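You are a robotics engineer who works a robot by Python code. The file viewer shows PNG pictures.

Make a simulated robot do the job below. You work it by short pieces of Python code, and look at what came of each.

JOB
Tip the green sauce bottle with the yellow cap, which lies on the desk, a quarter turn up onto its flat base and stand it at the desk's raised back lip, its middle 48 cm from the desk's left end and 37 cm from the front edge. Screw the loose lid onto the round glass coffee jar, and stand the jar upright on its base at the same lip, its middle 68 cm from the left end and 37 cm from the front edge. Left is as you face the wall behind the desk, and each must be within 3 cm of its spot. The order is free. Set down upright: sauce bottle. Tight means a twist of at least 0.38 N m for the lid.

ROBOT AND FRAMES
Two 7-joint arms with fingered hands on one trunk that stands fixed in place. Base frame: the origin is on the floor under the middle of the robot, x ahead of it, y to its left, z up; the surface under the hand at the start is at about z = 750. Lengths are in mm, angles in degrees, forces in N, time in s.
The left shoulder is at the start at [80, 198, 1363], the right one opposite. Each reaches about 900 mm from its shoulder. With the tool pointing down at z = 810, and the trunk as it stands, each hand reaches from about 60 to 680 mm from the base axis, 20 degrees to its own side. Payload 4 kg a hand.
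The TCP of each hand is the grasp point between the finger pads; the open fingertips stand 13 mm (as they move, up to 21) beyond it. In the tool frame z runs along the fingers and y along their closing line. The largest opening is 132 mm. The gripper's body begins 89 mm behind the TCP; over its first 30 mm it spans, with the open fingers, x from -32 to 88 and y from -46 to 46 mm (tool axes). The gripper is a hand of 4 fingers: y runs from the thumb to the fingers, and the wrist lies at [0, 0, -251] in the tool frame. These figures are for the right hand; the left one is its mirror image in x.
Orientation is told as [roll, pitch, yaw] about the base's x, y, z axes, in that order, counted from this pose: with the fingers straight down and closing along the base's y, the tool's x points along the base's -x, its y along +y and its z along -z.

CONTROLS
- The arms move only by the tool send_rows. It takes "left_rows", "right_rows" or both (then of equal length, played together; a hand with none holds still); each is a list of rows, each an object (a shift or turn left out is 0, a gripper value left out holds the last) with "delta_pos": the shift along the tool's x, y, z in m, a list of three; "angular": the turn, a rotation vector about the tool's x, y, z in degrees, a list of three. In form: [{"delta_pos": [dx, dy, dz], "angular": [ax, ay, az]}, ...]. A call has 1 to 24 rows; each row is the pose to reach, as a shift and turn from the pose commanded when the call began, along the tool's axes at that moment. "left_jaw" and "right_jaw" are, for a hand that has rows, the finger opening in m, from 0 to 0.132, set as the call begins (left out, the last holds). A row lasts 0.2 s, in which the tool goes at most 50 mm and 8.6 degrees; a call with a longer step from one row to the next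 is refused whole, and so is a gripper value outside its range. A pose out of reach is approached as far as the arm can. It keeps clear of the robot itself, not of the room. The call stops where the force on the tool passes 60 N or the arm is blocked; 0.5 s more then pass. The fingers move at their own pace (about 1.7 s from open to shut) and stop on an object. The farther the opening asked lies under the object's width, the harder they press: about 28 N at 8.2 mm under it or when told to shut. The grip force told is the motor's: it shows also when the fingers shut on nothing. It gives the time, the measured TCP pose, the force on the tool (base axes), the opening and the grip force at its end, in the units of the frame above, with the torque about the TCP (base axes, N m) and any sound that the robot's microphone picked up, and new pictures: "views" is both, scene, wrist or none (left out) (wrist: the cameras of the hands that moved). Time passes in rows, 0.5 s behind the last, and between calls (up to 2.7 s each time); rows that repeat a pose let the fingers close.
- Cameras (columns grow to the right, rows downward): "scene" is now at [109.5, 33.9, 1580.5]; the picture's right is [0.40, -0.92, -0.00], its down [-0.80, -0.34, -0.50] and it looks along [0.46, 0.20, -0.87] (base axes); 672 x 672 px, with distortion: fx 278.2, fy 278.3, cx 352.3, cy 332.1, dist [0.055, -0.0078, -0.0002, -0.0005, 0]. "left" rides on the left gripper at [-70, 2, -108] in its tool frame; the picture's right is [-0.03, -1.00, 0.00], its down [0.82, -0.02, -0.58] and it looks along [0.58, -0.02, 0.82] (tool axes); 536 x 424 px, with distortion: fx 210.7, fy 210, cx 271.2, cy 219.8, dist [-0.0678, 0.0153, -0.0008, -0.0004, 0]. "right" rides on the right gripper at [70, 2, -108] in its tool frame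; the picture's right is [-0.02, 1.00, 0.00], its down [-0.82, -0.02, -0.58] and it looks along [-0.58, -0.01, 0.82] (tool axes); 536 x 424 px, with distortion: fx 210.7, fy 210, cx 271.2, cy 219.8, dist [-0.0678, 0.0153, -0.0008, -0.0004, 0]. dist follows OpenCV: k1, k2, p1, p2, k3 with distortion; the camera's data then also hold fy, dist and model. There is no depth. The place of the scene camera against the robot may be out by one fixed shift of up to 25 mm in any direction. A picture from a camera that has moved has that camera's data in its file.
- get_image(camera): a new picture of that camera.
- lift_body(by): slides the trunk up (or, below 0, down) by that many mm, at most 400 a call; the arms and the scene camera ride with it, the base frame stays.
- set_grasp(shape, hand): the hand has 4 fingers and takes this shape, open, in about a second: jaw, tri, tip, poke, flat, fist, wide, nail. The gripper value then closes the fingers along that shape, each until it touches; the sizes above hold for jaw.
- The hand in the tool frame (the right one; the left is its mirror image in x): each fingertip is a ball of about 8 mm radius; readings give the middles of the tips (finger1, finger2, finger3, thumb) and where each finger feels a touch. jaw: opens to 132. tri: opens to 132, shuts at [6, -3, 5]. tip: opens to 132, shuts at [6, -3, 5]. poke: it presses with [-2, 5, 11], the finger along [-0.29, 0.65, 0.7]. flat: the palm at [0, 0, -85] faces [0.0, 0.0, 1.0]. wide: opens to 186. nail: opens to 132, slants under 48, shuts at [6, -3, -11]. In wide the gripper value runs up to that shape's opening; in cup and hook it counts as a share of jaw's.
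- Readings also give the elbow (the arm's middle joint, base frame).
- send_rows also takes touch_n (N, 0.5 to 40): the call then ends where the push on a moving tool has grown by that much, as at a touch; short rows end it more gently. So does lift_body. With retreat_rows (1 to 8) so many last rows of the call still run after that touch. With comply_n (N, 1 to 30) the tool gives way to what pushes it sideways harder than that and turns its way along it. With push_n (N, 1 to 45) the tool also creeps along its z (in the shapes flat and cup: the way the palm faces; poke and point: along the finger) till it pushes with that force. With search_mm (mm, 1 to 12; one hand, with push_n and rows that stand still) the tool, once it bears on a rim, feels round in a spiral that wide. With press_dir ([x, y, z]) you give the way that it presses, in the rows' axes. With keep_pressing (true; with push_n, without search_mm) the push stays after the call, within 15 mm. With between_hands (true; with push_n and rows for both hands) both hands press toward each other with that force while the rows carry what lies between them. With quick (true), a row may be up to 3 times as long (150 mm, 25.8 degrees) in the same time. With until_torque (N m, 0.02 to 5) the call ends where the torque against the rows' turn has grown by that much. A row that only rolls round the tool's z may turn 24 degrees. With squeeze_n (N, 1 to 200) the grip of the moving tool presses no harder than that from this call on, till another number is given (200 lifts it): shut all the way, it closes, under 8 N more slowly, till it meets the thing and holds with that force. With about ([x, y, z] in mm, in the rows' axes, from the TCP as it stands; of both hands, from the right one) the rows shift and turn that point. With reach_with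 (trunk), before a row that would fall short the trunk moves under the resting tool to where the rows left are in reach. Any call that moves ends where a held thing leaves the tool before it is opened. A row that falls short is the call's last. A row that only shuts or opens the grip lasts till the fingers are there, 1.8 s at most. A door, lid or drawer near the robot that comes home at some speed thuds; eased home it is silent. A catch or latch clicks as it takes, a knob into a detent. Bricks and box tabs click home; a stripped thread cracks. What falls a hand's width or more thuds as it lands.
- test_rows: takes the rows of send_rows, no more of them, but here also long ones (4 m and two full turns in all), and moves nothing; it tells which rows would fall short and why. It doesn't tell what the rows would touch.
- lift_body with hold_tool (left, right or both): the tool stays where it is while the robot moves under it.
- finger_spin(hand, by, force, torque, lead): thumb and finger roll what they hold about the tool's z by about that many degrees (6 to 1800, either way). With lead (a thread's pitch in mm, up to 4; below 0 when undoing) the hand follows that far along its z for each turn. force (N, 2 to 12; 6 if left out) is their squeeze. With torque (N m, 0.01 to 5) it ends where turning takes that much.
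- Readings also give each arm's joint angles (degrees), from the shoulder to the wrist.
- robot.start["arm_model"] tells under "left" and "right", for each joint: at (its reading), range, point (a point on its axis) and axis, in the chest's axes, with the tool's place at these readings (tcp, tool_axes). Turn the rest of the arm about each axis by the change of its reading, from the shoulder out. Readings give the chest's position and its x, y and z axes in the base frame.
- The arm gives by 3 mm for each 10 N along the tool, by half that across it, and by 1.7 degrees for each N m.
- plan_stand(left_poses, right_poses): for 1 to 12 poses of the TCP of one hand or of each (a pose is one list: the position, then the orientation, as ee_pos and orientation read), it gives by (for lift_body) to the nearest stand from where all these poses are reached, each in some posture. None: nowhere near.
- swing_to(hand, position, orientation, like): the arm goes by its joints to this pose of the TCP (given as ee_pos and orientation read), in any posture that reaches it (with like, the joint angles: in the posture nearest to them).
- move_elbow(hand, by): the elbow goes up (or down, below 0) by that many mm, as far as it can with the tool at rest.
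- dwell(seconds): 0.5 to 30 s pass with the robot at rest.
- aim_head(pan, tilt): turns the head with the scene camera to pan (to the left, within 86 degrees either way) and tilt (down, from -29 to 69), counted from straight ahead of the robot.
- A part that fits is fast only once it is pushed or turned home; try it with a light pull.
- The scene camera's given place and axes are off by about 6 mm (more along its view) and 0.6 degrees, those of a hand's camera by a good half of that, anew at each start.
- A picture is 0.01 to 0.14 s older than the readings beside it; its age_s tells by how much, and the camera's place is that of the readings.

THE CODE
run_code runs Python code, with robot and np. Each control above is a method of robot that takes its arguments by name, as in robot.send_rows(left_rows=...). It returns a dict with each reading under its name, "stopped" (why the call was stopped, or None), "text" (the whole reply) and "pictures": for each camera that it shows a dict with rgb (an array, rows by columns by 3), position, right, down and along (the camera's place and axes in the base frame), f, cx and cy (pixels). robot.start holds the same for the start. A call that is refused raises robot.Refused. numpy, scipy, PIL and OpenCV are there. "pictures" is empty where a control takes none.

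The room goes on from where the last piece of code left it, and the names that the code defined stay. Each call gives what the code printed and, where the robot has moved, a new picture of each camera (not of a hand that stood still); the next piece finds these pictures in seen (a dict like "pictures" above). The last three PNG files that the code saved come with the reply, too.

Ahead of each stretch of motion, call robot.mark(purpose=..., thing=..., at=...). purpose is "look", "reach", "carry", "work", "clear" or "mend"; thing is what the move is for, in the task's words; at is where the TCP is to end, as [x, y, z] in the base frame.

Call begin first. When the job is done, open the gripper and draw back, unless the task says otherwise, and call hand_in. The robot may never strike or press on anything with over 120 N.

Request:
begin()

```text
The code runs in /workdir/runs/start0.
time_s: 0.0
left_ee_pos: [345.4, 494.9, 1010.7]
left_orientation: [0.0, 0.1, 0.0]
left_ft_force: [0.4, 0.1, 0.1]
left_wrist_torque: [0.01, -0.02, -0.02]
left_opening: 131.7
left_gripper_force: 0.1
left_shape: jaw
left_fingertips: [[-18.3, 74.0, 5.0], [18.3, 73.8, 4.9], [17.7, -74.1, 5.7], [-17.7, -73.6, 5.1]]
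left_joint angles: [48.4, -18.8, 78.7, 58.2, 105.9, 163.9, 147.4]
left_elbow: [154.0, 279.5, 1153.6]
right_ee_pos: [629.0, -157.7, 1080.5]
right_orientation: [-0.1, 0.1, 0.0]
right_ft_force: [0.5, -0.5, -1.1]
right_wrist_torque: [-0.01, 0.0, 0.02]
right_opening: 131.7
right_gripper_force: 0.0
right_shape: jaw
right_fingertips: [[17.8, 73.5, 4.3], [-18.1, 73.6, 5.6], [-18.3, -74.3, 4.9], [18.3, -73.5, 4.8]]
right_joint angles: [-4.0, 32.0, 45.9, 40.3, 105.6, 164.1, 19.6]
right_elbow: [341.2, -182.9, 1219.9]
trunk travel left (down, up): [-772.0, 68.0]
chest position: [3.7, 0.8, 1362.5]
chest axes: [[1.0, 0.0004, -0.0024], [-0.0004, 1.0, -0.0008], [0.0024, 0.0008, 1.0]]
head pan, tilt: [23.3, 59.8]
at 0 s; pictures: scene, right, left
```

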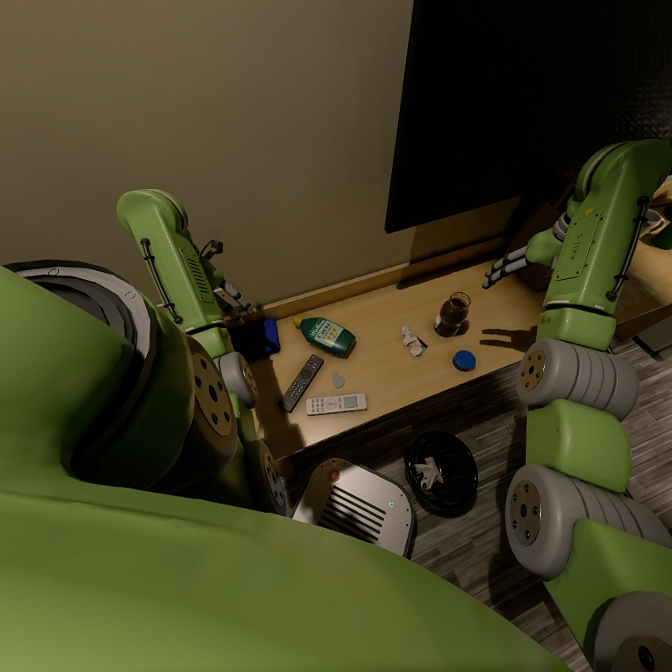

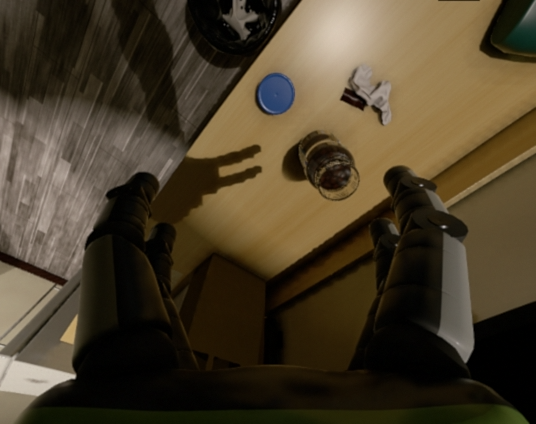

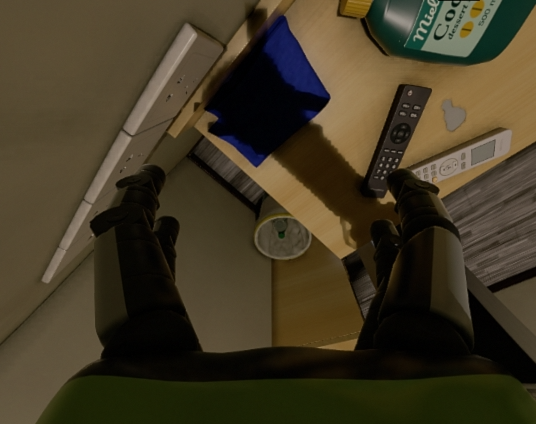

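```python
import json, os
from PIL import Image
print(robot.start.keys())
for k,v in robot.start['pictures'].items():
    print(k, {a:(b if a!='rgb' else b.shape) for a,b in v.items()})
print(robot.start['arm_model'])
print(robot.start['text'])
print([m for m in dir(robot) if not m.startswith('_')])
P=robot.start['pictures']
Image.fromarray(P['scene']['rgb']).crop((200,220,560,500)).resize((1440,1120),Image.LANCZOS).save('a.png')
Image.fromarray(P['right']['rgb']).resize((1340,1060),Image.LANCZOS).save('b.png')
Image.fromarray(P['left']['rgb']).resize((1340,1060),Image.LANCZOS).save('c.png')
```

```text
dict_keys(['stopped', 'text', 'time_s', 'left_ee_pos', 'left_orientation', 'left_ft_force', 'left_wrist_torque', 'left_opening', 'left_gripper_force', 'left_shape', 'left_fingertips', 'left_joint angles', 'left_elbow', 'right_ee_pos', 'right_orientation', 'right_ft_force', 'right_wrist_torque', 'right_opening', 'right_gripper_force', 'right_shape', 'right_fingertips', 'right_joint angles', 'right_elbow', 'trunk travel left (down, up)', 'chest position', 'chest axes', 'head pan, tilt', 'pictures', 'arm_model'])
scene {'position': array([ 109.5,   33.9, 1580.5]), 'right': array([ 3.958e-01, -9.183e-01, -2.000e-04]), 'down': array([-0.7952, -0.3426, -0.5002]), 'along': array([ 0.4593,  0.1982, -0.8659]), 'f': 278.2, 'cx': 352.3, 'cy': 332.1, 'fy': 278.3, 'dist': array([ 0.055 , -0.0078, -0.0002, -0.0005,  0.    ]), 'model': 'radial', 'age_s': 0.022, 'rgb': (672, 672, 3)}
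right {'position': array([ 558.4, -156.4, 1187.9]), 'right': array([2.540e-02, 9.997e-01, 3.000e-04]), 'down': array([ 0.8166, -0.0209,  0.5769]), 'along': array([ 0.5767, -0.0145, -0.8169]), 'f': 210.7, 'cx': 271.2, 'cy': 219.8, 'fy': 210.0, 'dist': array([-0.0678,  0.0153, -0.0008, -0.0004,  0.    ]), 'model': 'radial', 'age_s': 0.039, 'rgb': (424, 536, 3)}
left {'position': array([ 414.9,  496.4, 1118.8]), 'right': array([ 0.0255, -0.9997,  0.0012]), 'down': array([-0.8165, -0.0201,  0.577 ]), 'along': array([-0.5768, -0.0157, -0.8168]), 'f': 210.7, 'cx': 271.2, 'cy': 219.8, 'fy': 210.0, 'dist': array([-0.0678,  0.0153, -0.0008, -0.0004,  0.    ]), 'model': 'radial', 'age_s': 0.021, 'rgb': (424, 536, 3)}
{'left': {'at': [48.38, -18.8, 78.67, 58.24, 105.86, 163.9, 147.44], 'range': [[-107.0, 107.0], [-66.0, 124.0], [-26.0, 95.0], [2.0, 147.0], [-164.0, 164.0], [-164.0, 164.0], [-172.0, 172.0]], 'point': [[76.4, 196.3, 100.5], [76.7, 196.4, 0.5], [41.1, 156.1, -158.6], [149.7, 278.2, -211.4], [218.2, 355.3, -196.9], [339.5, 492.1, -98.8], [339.7, 492.1, -168.8]], 'axis': [[-0.0024, -0.0008, 1.0], [0.7476, -0.6642, 0.0013], [0.7476, -0.6642, 0.0013], [0.7476, -0.6642, 0.0013], [-0.5847, -0.659, -0.4731], [-0.7318, -0.4664, 0.4969], [-0.0039, -0.0009, 1.0]], 'slides': [False, False, False, False, False, False, False], 'tcp': [340.5, 492.3, -350.1], 'tool_axes': [[-1.0, 0.0001, -0.0039], [0.0001, 1.0, 0.0009], [0.0039, 0.0009, -1.0]]}, 'right': {'at': [-4.03, 32.04, 45.9, 40.27, 105.58, 164.13, 19.59], 'range': [[-107.0, 107.0], [-66.0, 124.0], [-26.0, 95.0], [2.0, 147.0], [-164.0, 164.0], [-164.0, 164.0], [-172.0, 172.0]], 'point': [[76.4, -198.7, 100.2], [76.7, -198.6, 0.2], [165.9, -192.3, -142.0], [337.2, -180.2, -141.4], [440.0, -172.9, -126.7], [622.2, -160.1, -28.2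], [622.5, -160.1, -98.2]], 'axis': [[0.0024, 0.0008, -1.0], [0.0703, -0.9975, -0.0006], [0.0703, -0.9975, -0.0006], [0.0703, -0.9975, -0.0006], [0.8779, 0.0616, 0.4749], [0.8178, 0.2911, -0.4964], [0.0042, 0.001, -1.0]], 'slides': [False, False, False, False, False, False, False], 'tcp': [623.2, -159.9, -279.6], 'tool_axes': [[-1.0, -0.0003, -0.0042], [-0.0003, 1.0, 0.001], [0.0042, 0.001, -1.0]]}}
time_s: 0.0
left_ee_pos: [345.4, 494.9, 1010.7]
left_orientation: [0.0, 0.1, 0.0]
left_ft_force: [0.4, 0.1, 0.1]
left_wrist_torque: [0.01, -0.02, -0.02]
left_opening: 131.7
left_gripper_force: 0.1
left_shape: jaw
left_fingertips: [[-18.3, 74.0, 5.0], [18.3, 73.8, 4.9], [17.7, -74.1, 5.7], [-17.7, -73.6, 5.1]]
left_joint angles: [48.4, -18.8, 78.7, 58.2, 105.9, 163.9, 147.4]
left_elbow: [154.0, 279.5, 1153.6]
right_ee_pos: [629.0, -157.7, 1080.5]
right_orientation: [-0.1, 0.1, 0.0]
right_ft_force: [0.5, -0.5, -1.1]
right_wrist_torque: [-0.01, 0.0, 0.02]
right_opening: 131.7
right_gripper_force: 0.0
right_shape: jaw
right_fingertips: [[17.8, 73.5, 4.3], [-18.1, 73.6, 5.6], [-18.3, -74.3, 4.9], [18.3, -73.5, 4.8]]
right_joint angles: [-4.0, 32.0, 45.9, 40.3, 105.6, 164.1, 19.6]
right_elbow: [341.2, -182.9, 1219.9]
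trunk travel left (down, up): [-772.0, 68.0]
chest position: [3.7, 0.8, 1362.5]
chest axes: [[1.0, 0.0004, -0.0024], [-0.0004, 1.0, -0.0008], [0.0024, 0.0008, 1.0]]
head pan, tilt: [23.3, 59.8]
['Refused', 'start']
at 0 s; pictures: a.png, b.png, c.png
```

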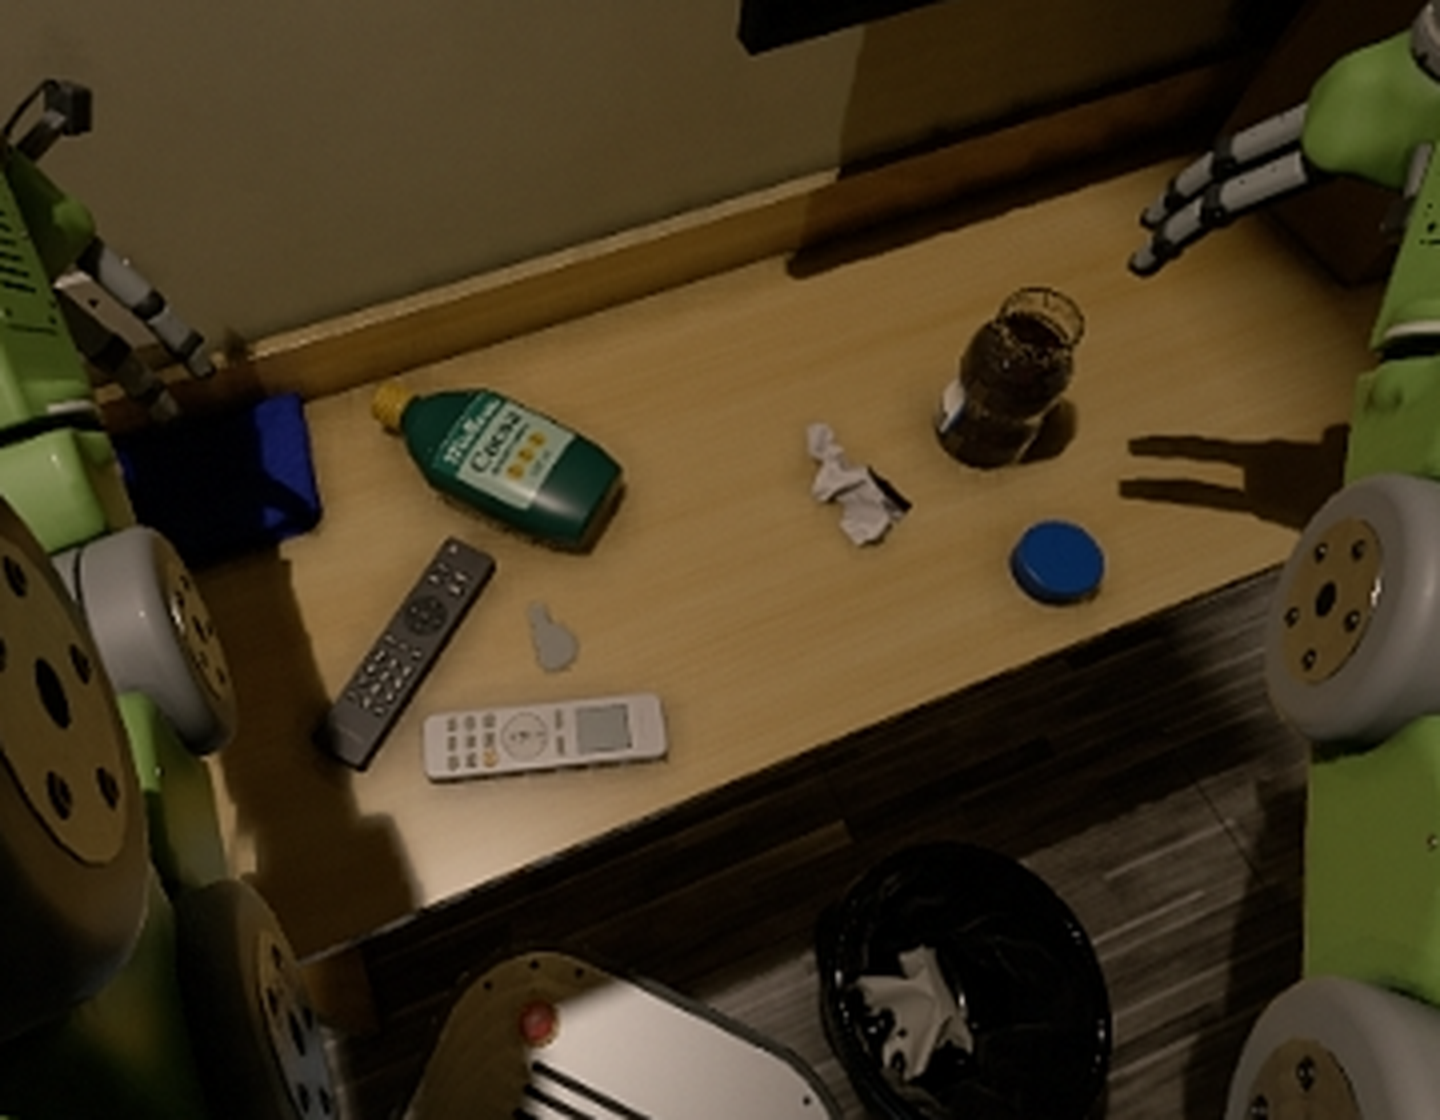

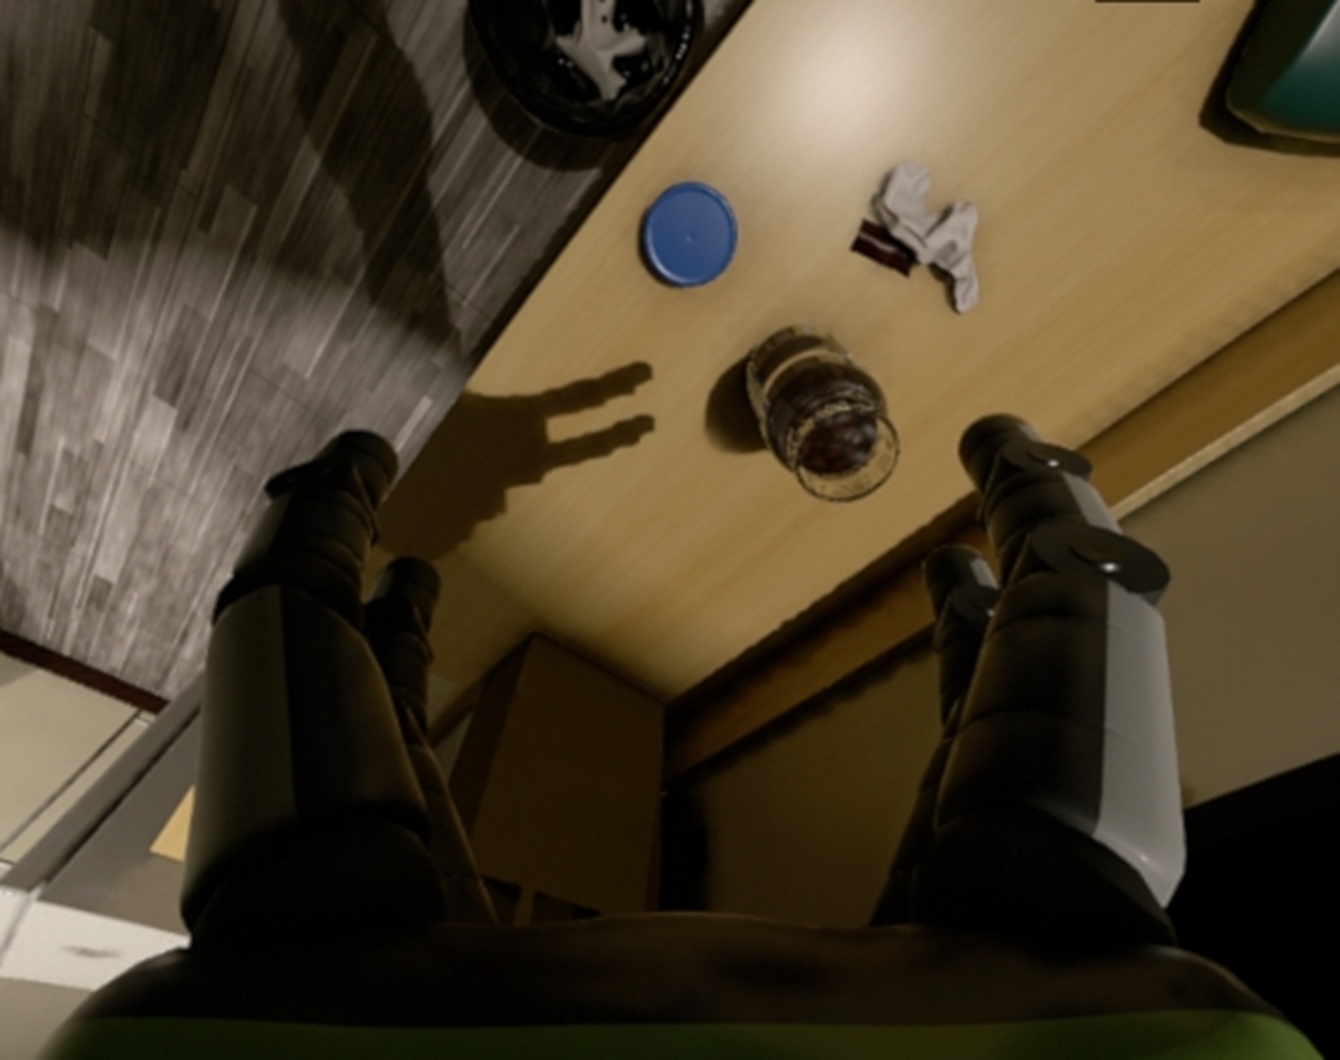

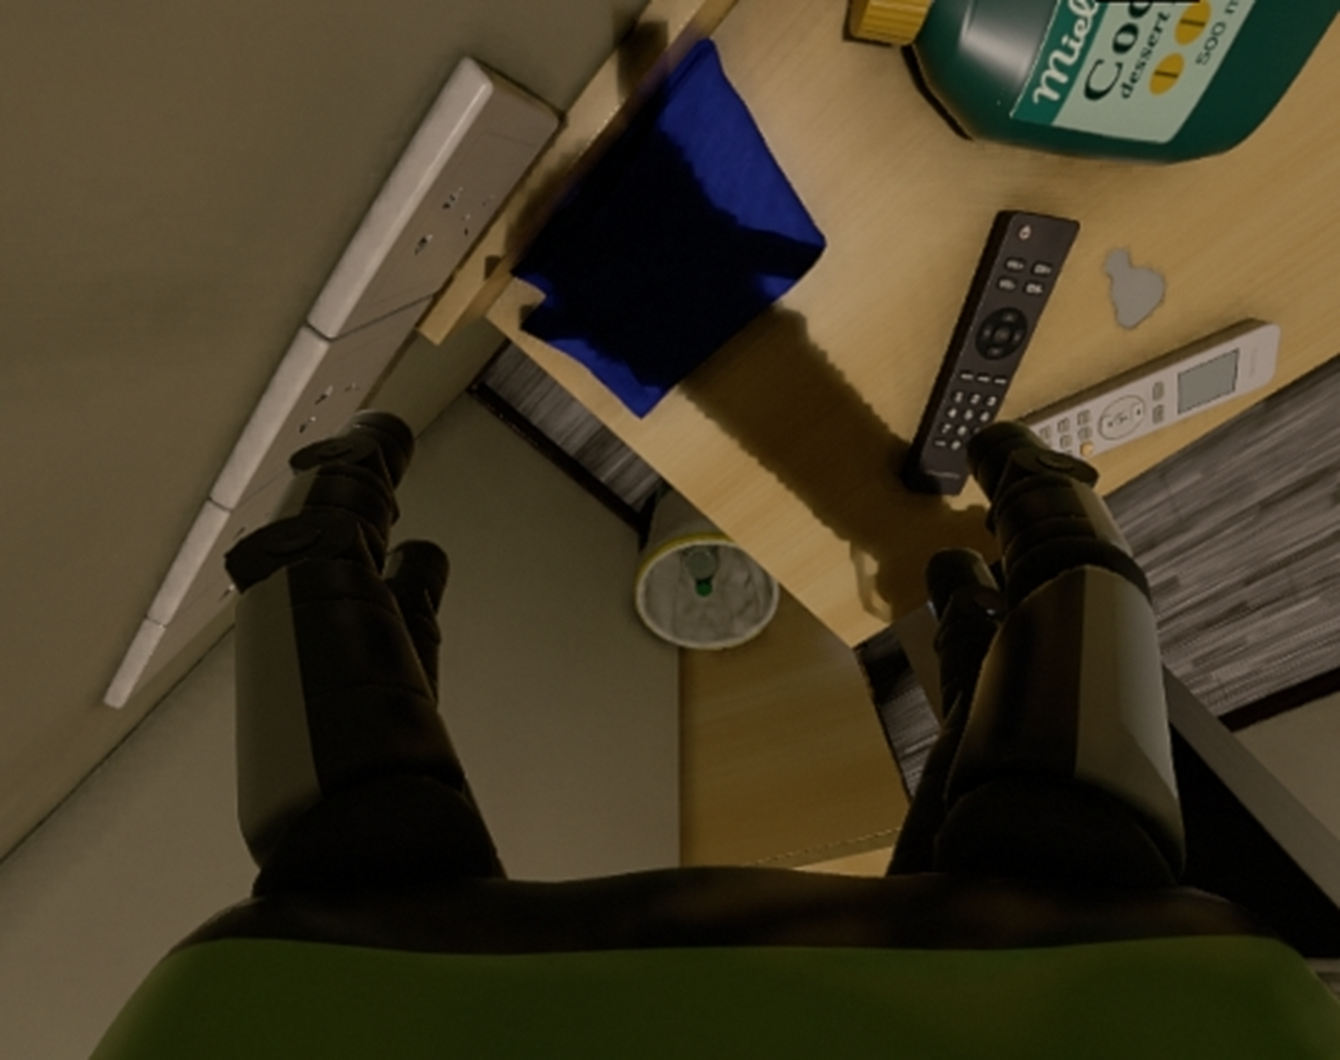

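```python
import cv2
from scipy.spatial.transform import Rotation as Rot
np.set_printoptions(precision=2, suppress=True, linewidth=160)
def Kof(c): return np.array([[c['f'],0,c['cx']],[0,c.get('fy',c['f']),c['cy']],[0,0,1.]])
def Rof(c):
    M=np.array([c['right'],c['down'],c['along']],float)
    U,S,Vt=np.linalg.svd(M); return U@Vt
def proj(c,pts):
    pts=np.atleast_2d(np.array(pts,float))
    q=(pts-c['position'])@Rof(c).T
    x=q[:,0]/q[:,2]; y=q[:,1]/q[:,2]
    k1,k2,p1,p2,k3=c['dist']; r2=x*x+y*y
    d=1+k1*r2+k2*r2*r2+k3*r2**3
    xd=x*d+2*p1*x*y+p2*(r2+2*x*x); yd=y*d+p1*(r2+2*y*y)+2*p2*x*y
    uv=np.stack([c['f']*xd+c['cx'],c.get('fy',c['f'])*yd+c['cy']],1)
    uv[(q[:,2]<=1)|(r2>4.5)]=-1e4
    return uv
def ray(c,uv):
    p=cv2.undistortPointsIter(np.array([[uv]],float),Kof(c),np.array(c['dist'],float),None,None,(3,100,1e-9))[0,0]
    d=Rof(c).T@np.array([p[0],p[1],1.]); return d/np.linalg.norm(d)
def hit(c,uv,z):
    d=ray(c,uv); t=(z-c['position'][2])/d[2]; return c['position']+t*d
def tri(*obs):
    A=np.zeros((3,3));b=np.zeros(3)
    for c,uv in obs:
        d=ray(c,uv); M=np.eye(3)-np.outer(d,d); A+=M; b+=M@c['position']
    p=np.linalg.solve(A,b)
    res=[np.linalg.norm(np.cross(ray(c,uv),p-c['position'])) for c,uv in obs]
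    return p,np.round(res,1)
def ortho(c,z,x0,x1,y0,y1,s=1.0,grid=50,gamma=0.7):
    # image: up = +x, left = +y
    H=int((x1-x0)*s);W=int((y1-y0)*s)
    xs=x1-(np.arange(H)+.5)/s; ys=y1-(np.arange(W)+.5)/s
    X,Y=np.meshgrid(xs,ys,indexing='ij')
    uv=proj(c,np.stack([X.ravel(),Y.ravel(),np.full(X.size,z)],1)).astype(np.float32)
    im=cv2.remap(c['rgb'],uv[:,0].reshape(H,W),uv[:,1].reshape(H,W),cv2.INTER_CUBIC)
    im=(255*(im/255.)**gamma).astype(np.uint8).copy()
    if grid:
        ov=im.copy()
        for x in range(int(np.ceil(x0/grid))*grid,int(x1),grid):
            r=int((x1-x)*s); cv2.line(ov,(0,r),(W,r),(0,255,255),1); cv2.putText(im,str(x),(2,r-2),0,0.4,(255,255,255),1);cv2.putText(ov,str(x),(2,r-2),0,0.4,(255,255,255),1)
        for y in range(int(np.ceil(y0/grid))*grid,int(y1),grid):
            q=int((y1-y)*s); cv2.line(ov,(q,0),(q,H),(0,255,255),1); cv2.putText(im,str(y),(q+2,12),0,0.4,(255,255,255),1);cv2.putText(ov,str(y),(q+2,12),0,0.4,(255,255,255),1)
        im=cv2.addWeighted(im,0.75,ov,0.25,0)
    return im
def save(im,n): Image.fromarray(im).save(n)
def zoom(c,box,s=6,gamma=0.7,pts=None,step=10):
    u0,v0,u1,v1=box
    im=c['rgb'][v0:v1,u0:u1]
    im=cv2.resize(im,None,fx=s,fy=s,interpolation=cv2.INTER_CUBIC)
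    im=(255*(im/255.)**gamma).astype(np.uint8).copy()
    for u in range(int(np.ceil(u0/step))*step,u1,step):
        q=int((u-u0+.5)*s); cv2.line(im,(q,0),(q,8),(0,255,255),1); cv2.putText(im,str(u),(q-12,20),0,0.4,(0,255,255),1)
    for v in range(int(np.ceil(v0/step))*step,v1,step):
        q=int((v-v0+.5)*s); cv2.line(im,(0,q),(8,q),(0,255,255),1); cv2.putText(im,str(v),(10,q+4),0,0.4,(0,255,255),1)
    if pts is not None:
        for p in proj(c,pts):
            cv2.circle(im,(int((p[0]-u0+.5)*s),int((p[1]-v0+.5)*s)),1,(255,0,0),-1)
    return im
S0,R0,L0=P['scene'],P['right'],P['left']
for n,c in zip('abc',(S0,R0,L0)):
    save(ortho(c,750,0,950,-450,700,1.1),n+'.png')
```

```text
at 0 s; pictures: a.png, b.png, c.png
```

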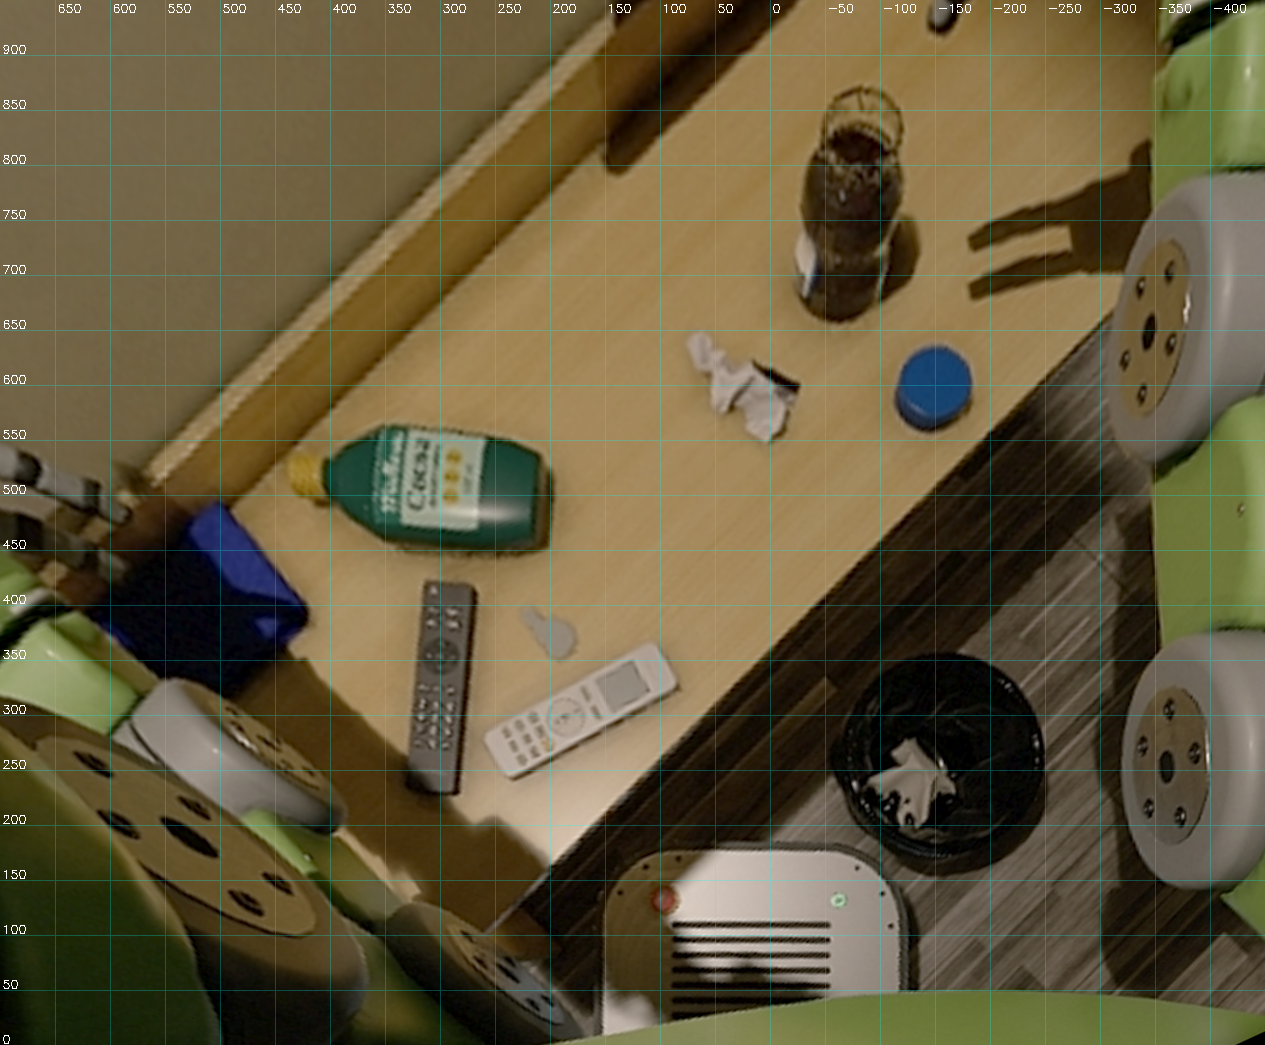

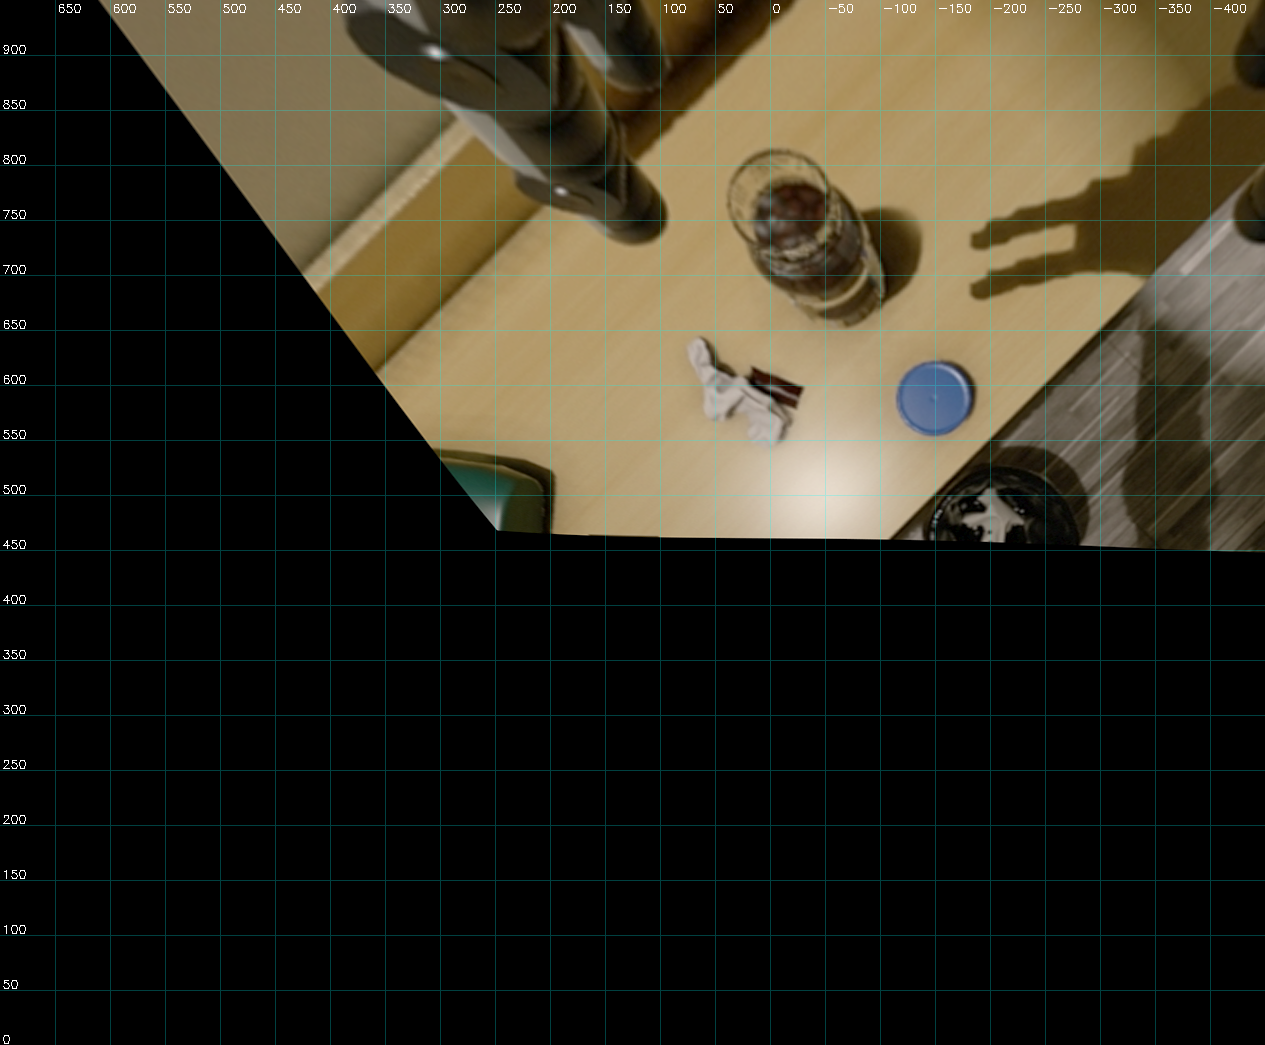

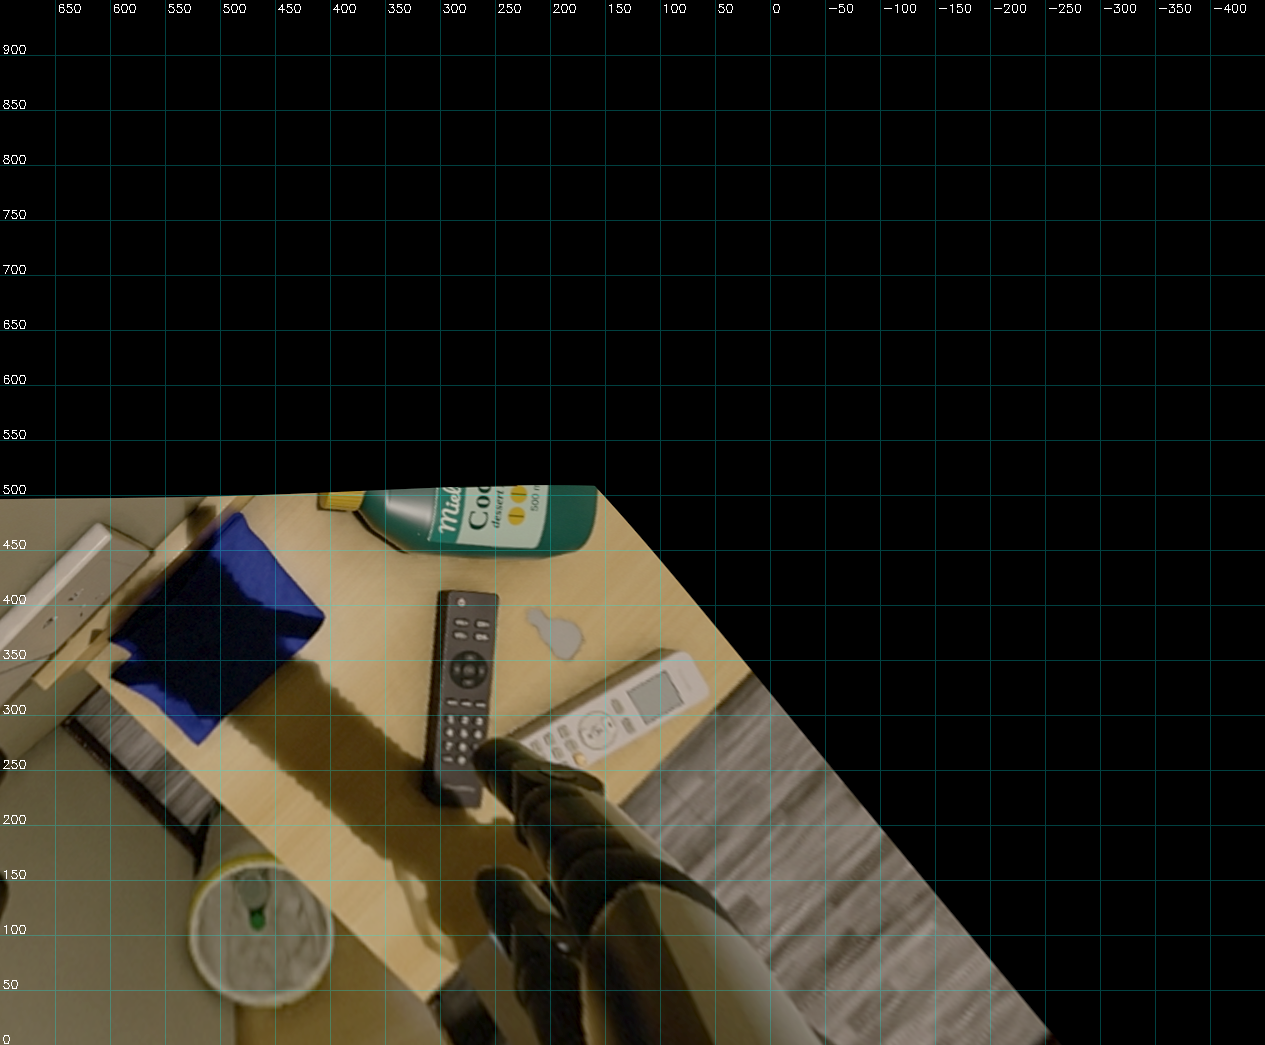

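```python
a=zoom(S0,(425,280,485,380),9,0.6); b=zoom(R0,(245,60,375,210),6,0.7)
save(np.hstack([a,b]),'a.png')
a=zoom(S0,(280,300,370,370),10,0.6); save(a,'b.png')
a=zoom(L0,(320,0,536,110),6,0.7); b=zoom(R0,(428,0,536,80),6,0.7); 
c_=zoom(L0,(300,215,408,295),6,0.6)
save(np.vstack([a,np.hstack([b,c_])]),'c.png')
```

```text
at 0 s; pictures: a.png, b.png, c.png
```

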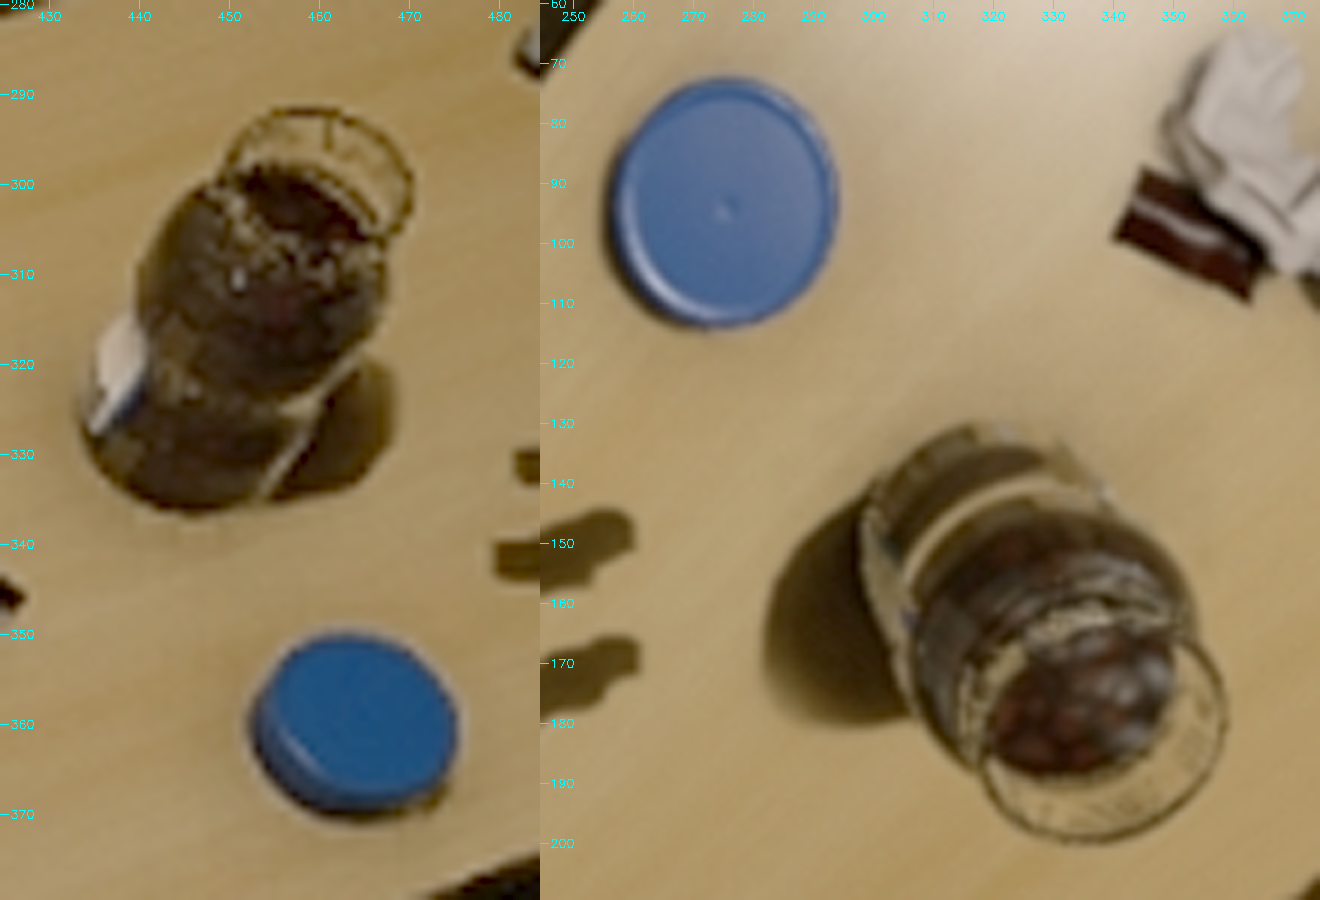

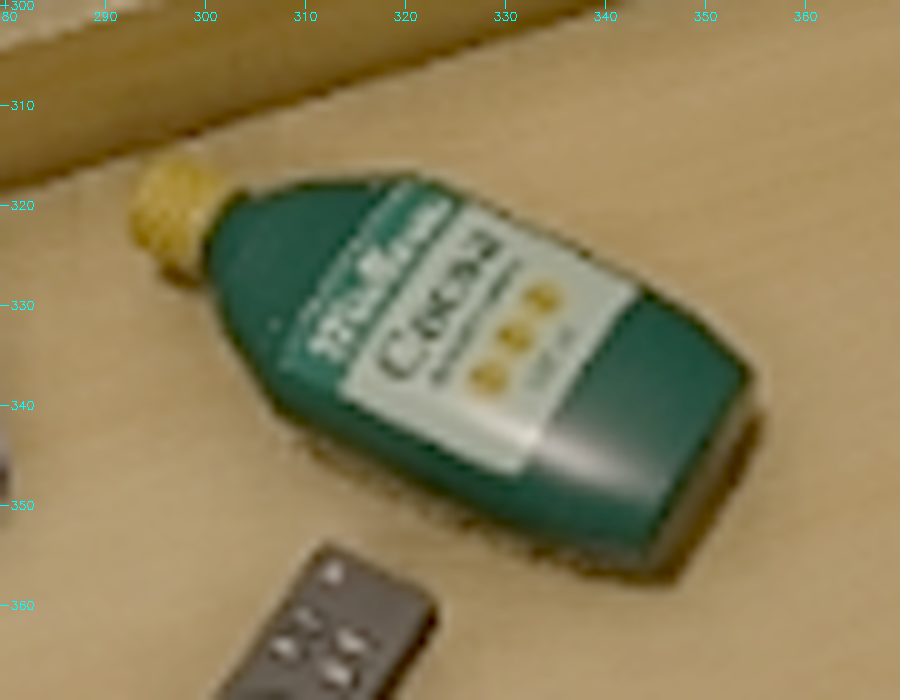

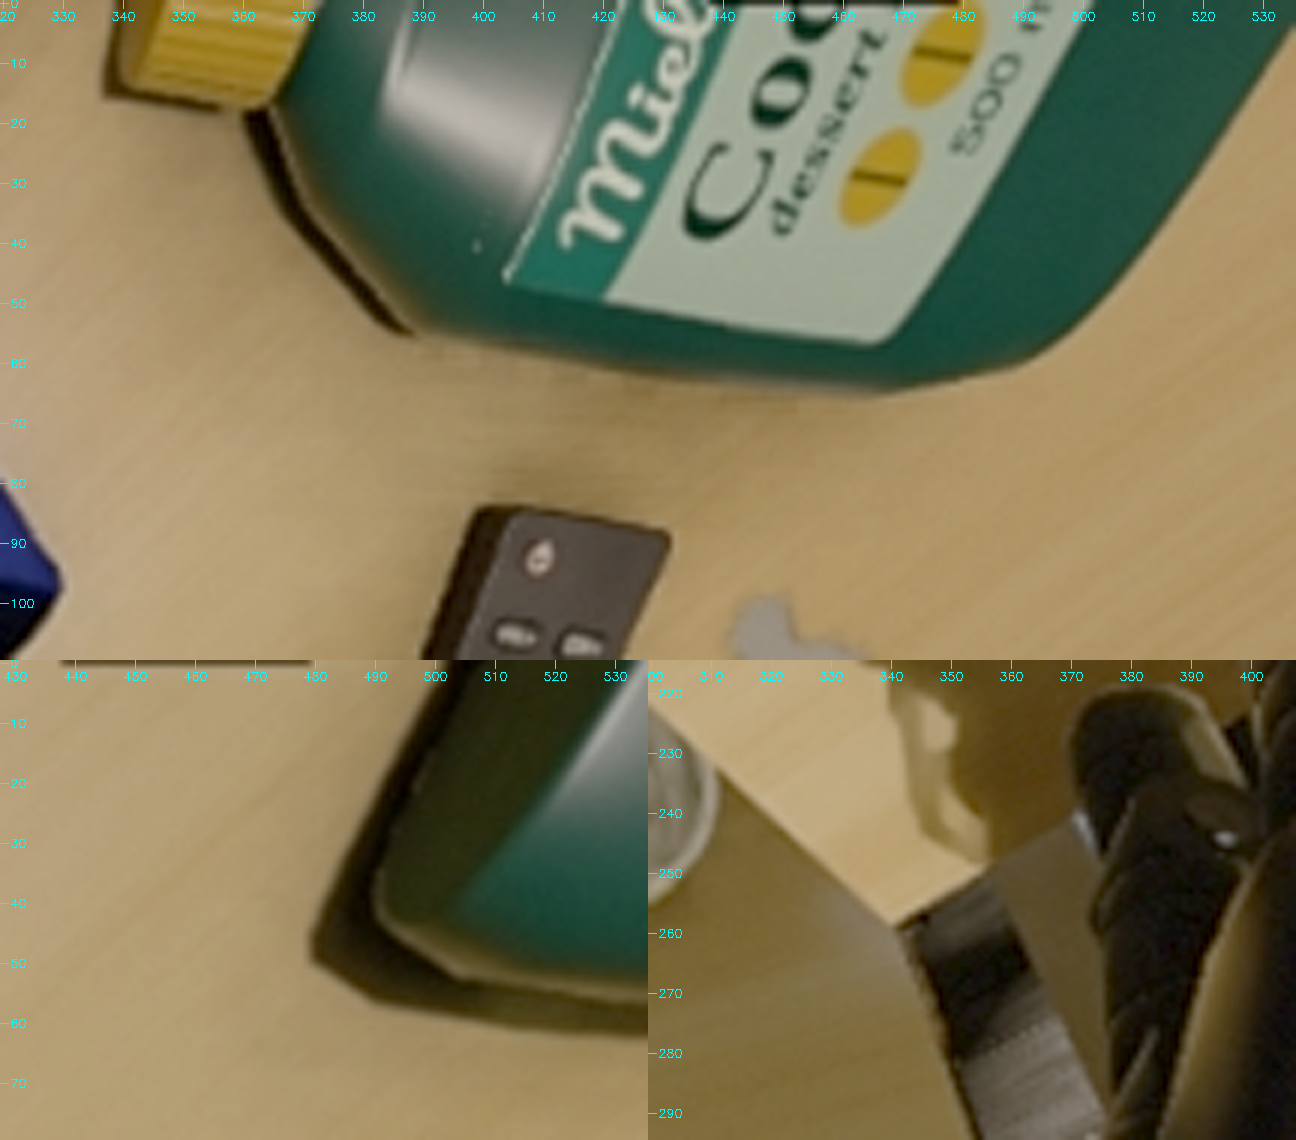

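```python
print('beans',tri((S0,(328.5,337.5)),(L0,(466,29))),tri((S0,(331,333.5)),(L0,(476.5,8.5))))
print('label corner',tri((S0,(331.3,346.8)),(L0,(466.5,56.5))),tri((S0,(313.3,338.3)),(L0,(420,49.5))),tri((S0,(307.5,335.5)),(L0,(404,46))))
print('remote pwr',tri((S0,(312.8,356.7)),(L0,(409.5,92.5))))
print('lid top',tri((S0,(464.6,358.6)),(R0,(275.5,94))))
print('rim',tri((S0,(460,299.3)),(R0,(338,181))))
print('stain',tri((S0,(338.5,382.5)),(L0,(455,117))))
print('corner',hit(L0,(340.5,259),750))
print('left end',hit(L0,(195.5,128),750),hit(L0,(256,168),750),hit(L0,(302,224),750))
print('front',hit(L0,(370,240),750),hit(L0,(443,198),750),hit(L0,(535,144),750),hit(R0,(300.5,0),750),hit(R0,(187,152),750))
print('lip base',hit(R0,(535,108),750),hit(R0,(432,178),750),hit(R0,(267,281),750))
for z in (1000,1050,1100,1150):
    print(z,'TV',hit(S0,(387.5,233),z),hit(S0,(435,219.5),z),hit(S0,(385,224),z),hit(R0,(474,323),z),hit(R0,(535,300),z))
save(zoom(S0,(360,130,600,300),5,0.4,step=20),'a.png')
save(ortho(S0,800,400,600,150,450,4,grid=20),'b.png')
save(ortho(L0,800,400,600,150,450,4,grid=20),'c.png')
```

```text
beans (array([471.02, 272.26, 807.82]), array([0.3, 0.3])) (array([487.24, 271.02, 808.54]), array([0.1, 0.1]))
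label corner (array([447.43, 251.9 , 800.86]), array([0.6, 0.6])) (array([450.65, 316.39, 804.49]), array([0.5, 0.5])) (array([452.52, 337.79, 805.  ]), array([0.2, 0.2]))
remote pwr (array([403.27, 296.85, 777.77]), array([0., 0.]))
lid top (array([ 586.86, -146.81,  774.92]), array([3., 3.]))
rim (array([689.97, -62.12, 911.7 ]), array([2.5, 2.5]))
stain (array([369.26, 190.6 , 750.48]), array([3., 3.]))
corner [ 38.33 313.05 750.  ]
left end [338.63 619.83 750.  ] [270.23 520.1  750.  ] [144.87 421.96 750.  ]
front [101.97 256.57 750.  ] [218.68 133.09 750.  ] [335.    13.23 750.  ] [ 460.09 -109.21  750.  ] [ 688.3  -336.43  750.  ]
lip base [612.8  359.51 750.  ] [758.77 210.5  750.  ] [1109.92 -183.85  750.  ]
1000 TV [ 774.98  205.63 1000.  ] [ 887.76   90.89 1000.  ] [ 809.25  226.17 1000.  ] [ 936.96  211.61 1000.  ] [ 867.82  277.56 1000.  ]
1050 TV [ 717.66  190.84 1050.  ] [ 820.72   85.98 1050.  ] [ 748.98  209.61 1050.  ] [ 836.23  113.68 1050.  ] [ 785.48  162.09 1050.  ]
1100 TV [ 660.34  176.04 1100.  ] [ 753.69   81.07 1100.  ] [ 688.71  193.05 1100.  ] [ 735.49   15.76 1100.  ] [ 703.15   46.61 1100.  ]
1150 TV [ 603.02  161.25 1150.  ] [ 686.66   76.16 1150.  ] [ 628.44  176.49 1150.  ] [ 634.76  -82.17 1150.  ] [ 620.81  -68.87 1150.  ]
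at 0 s; pictures: a.png, b.png, c.png
```

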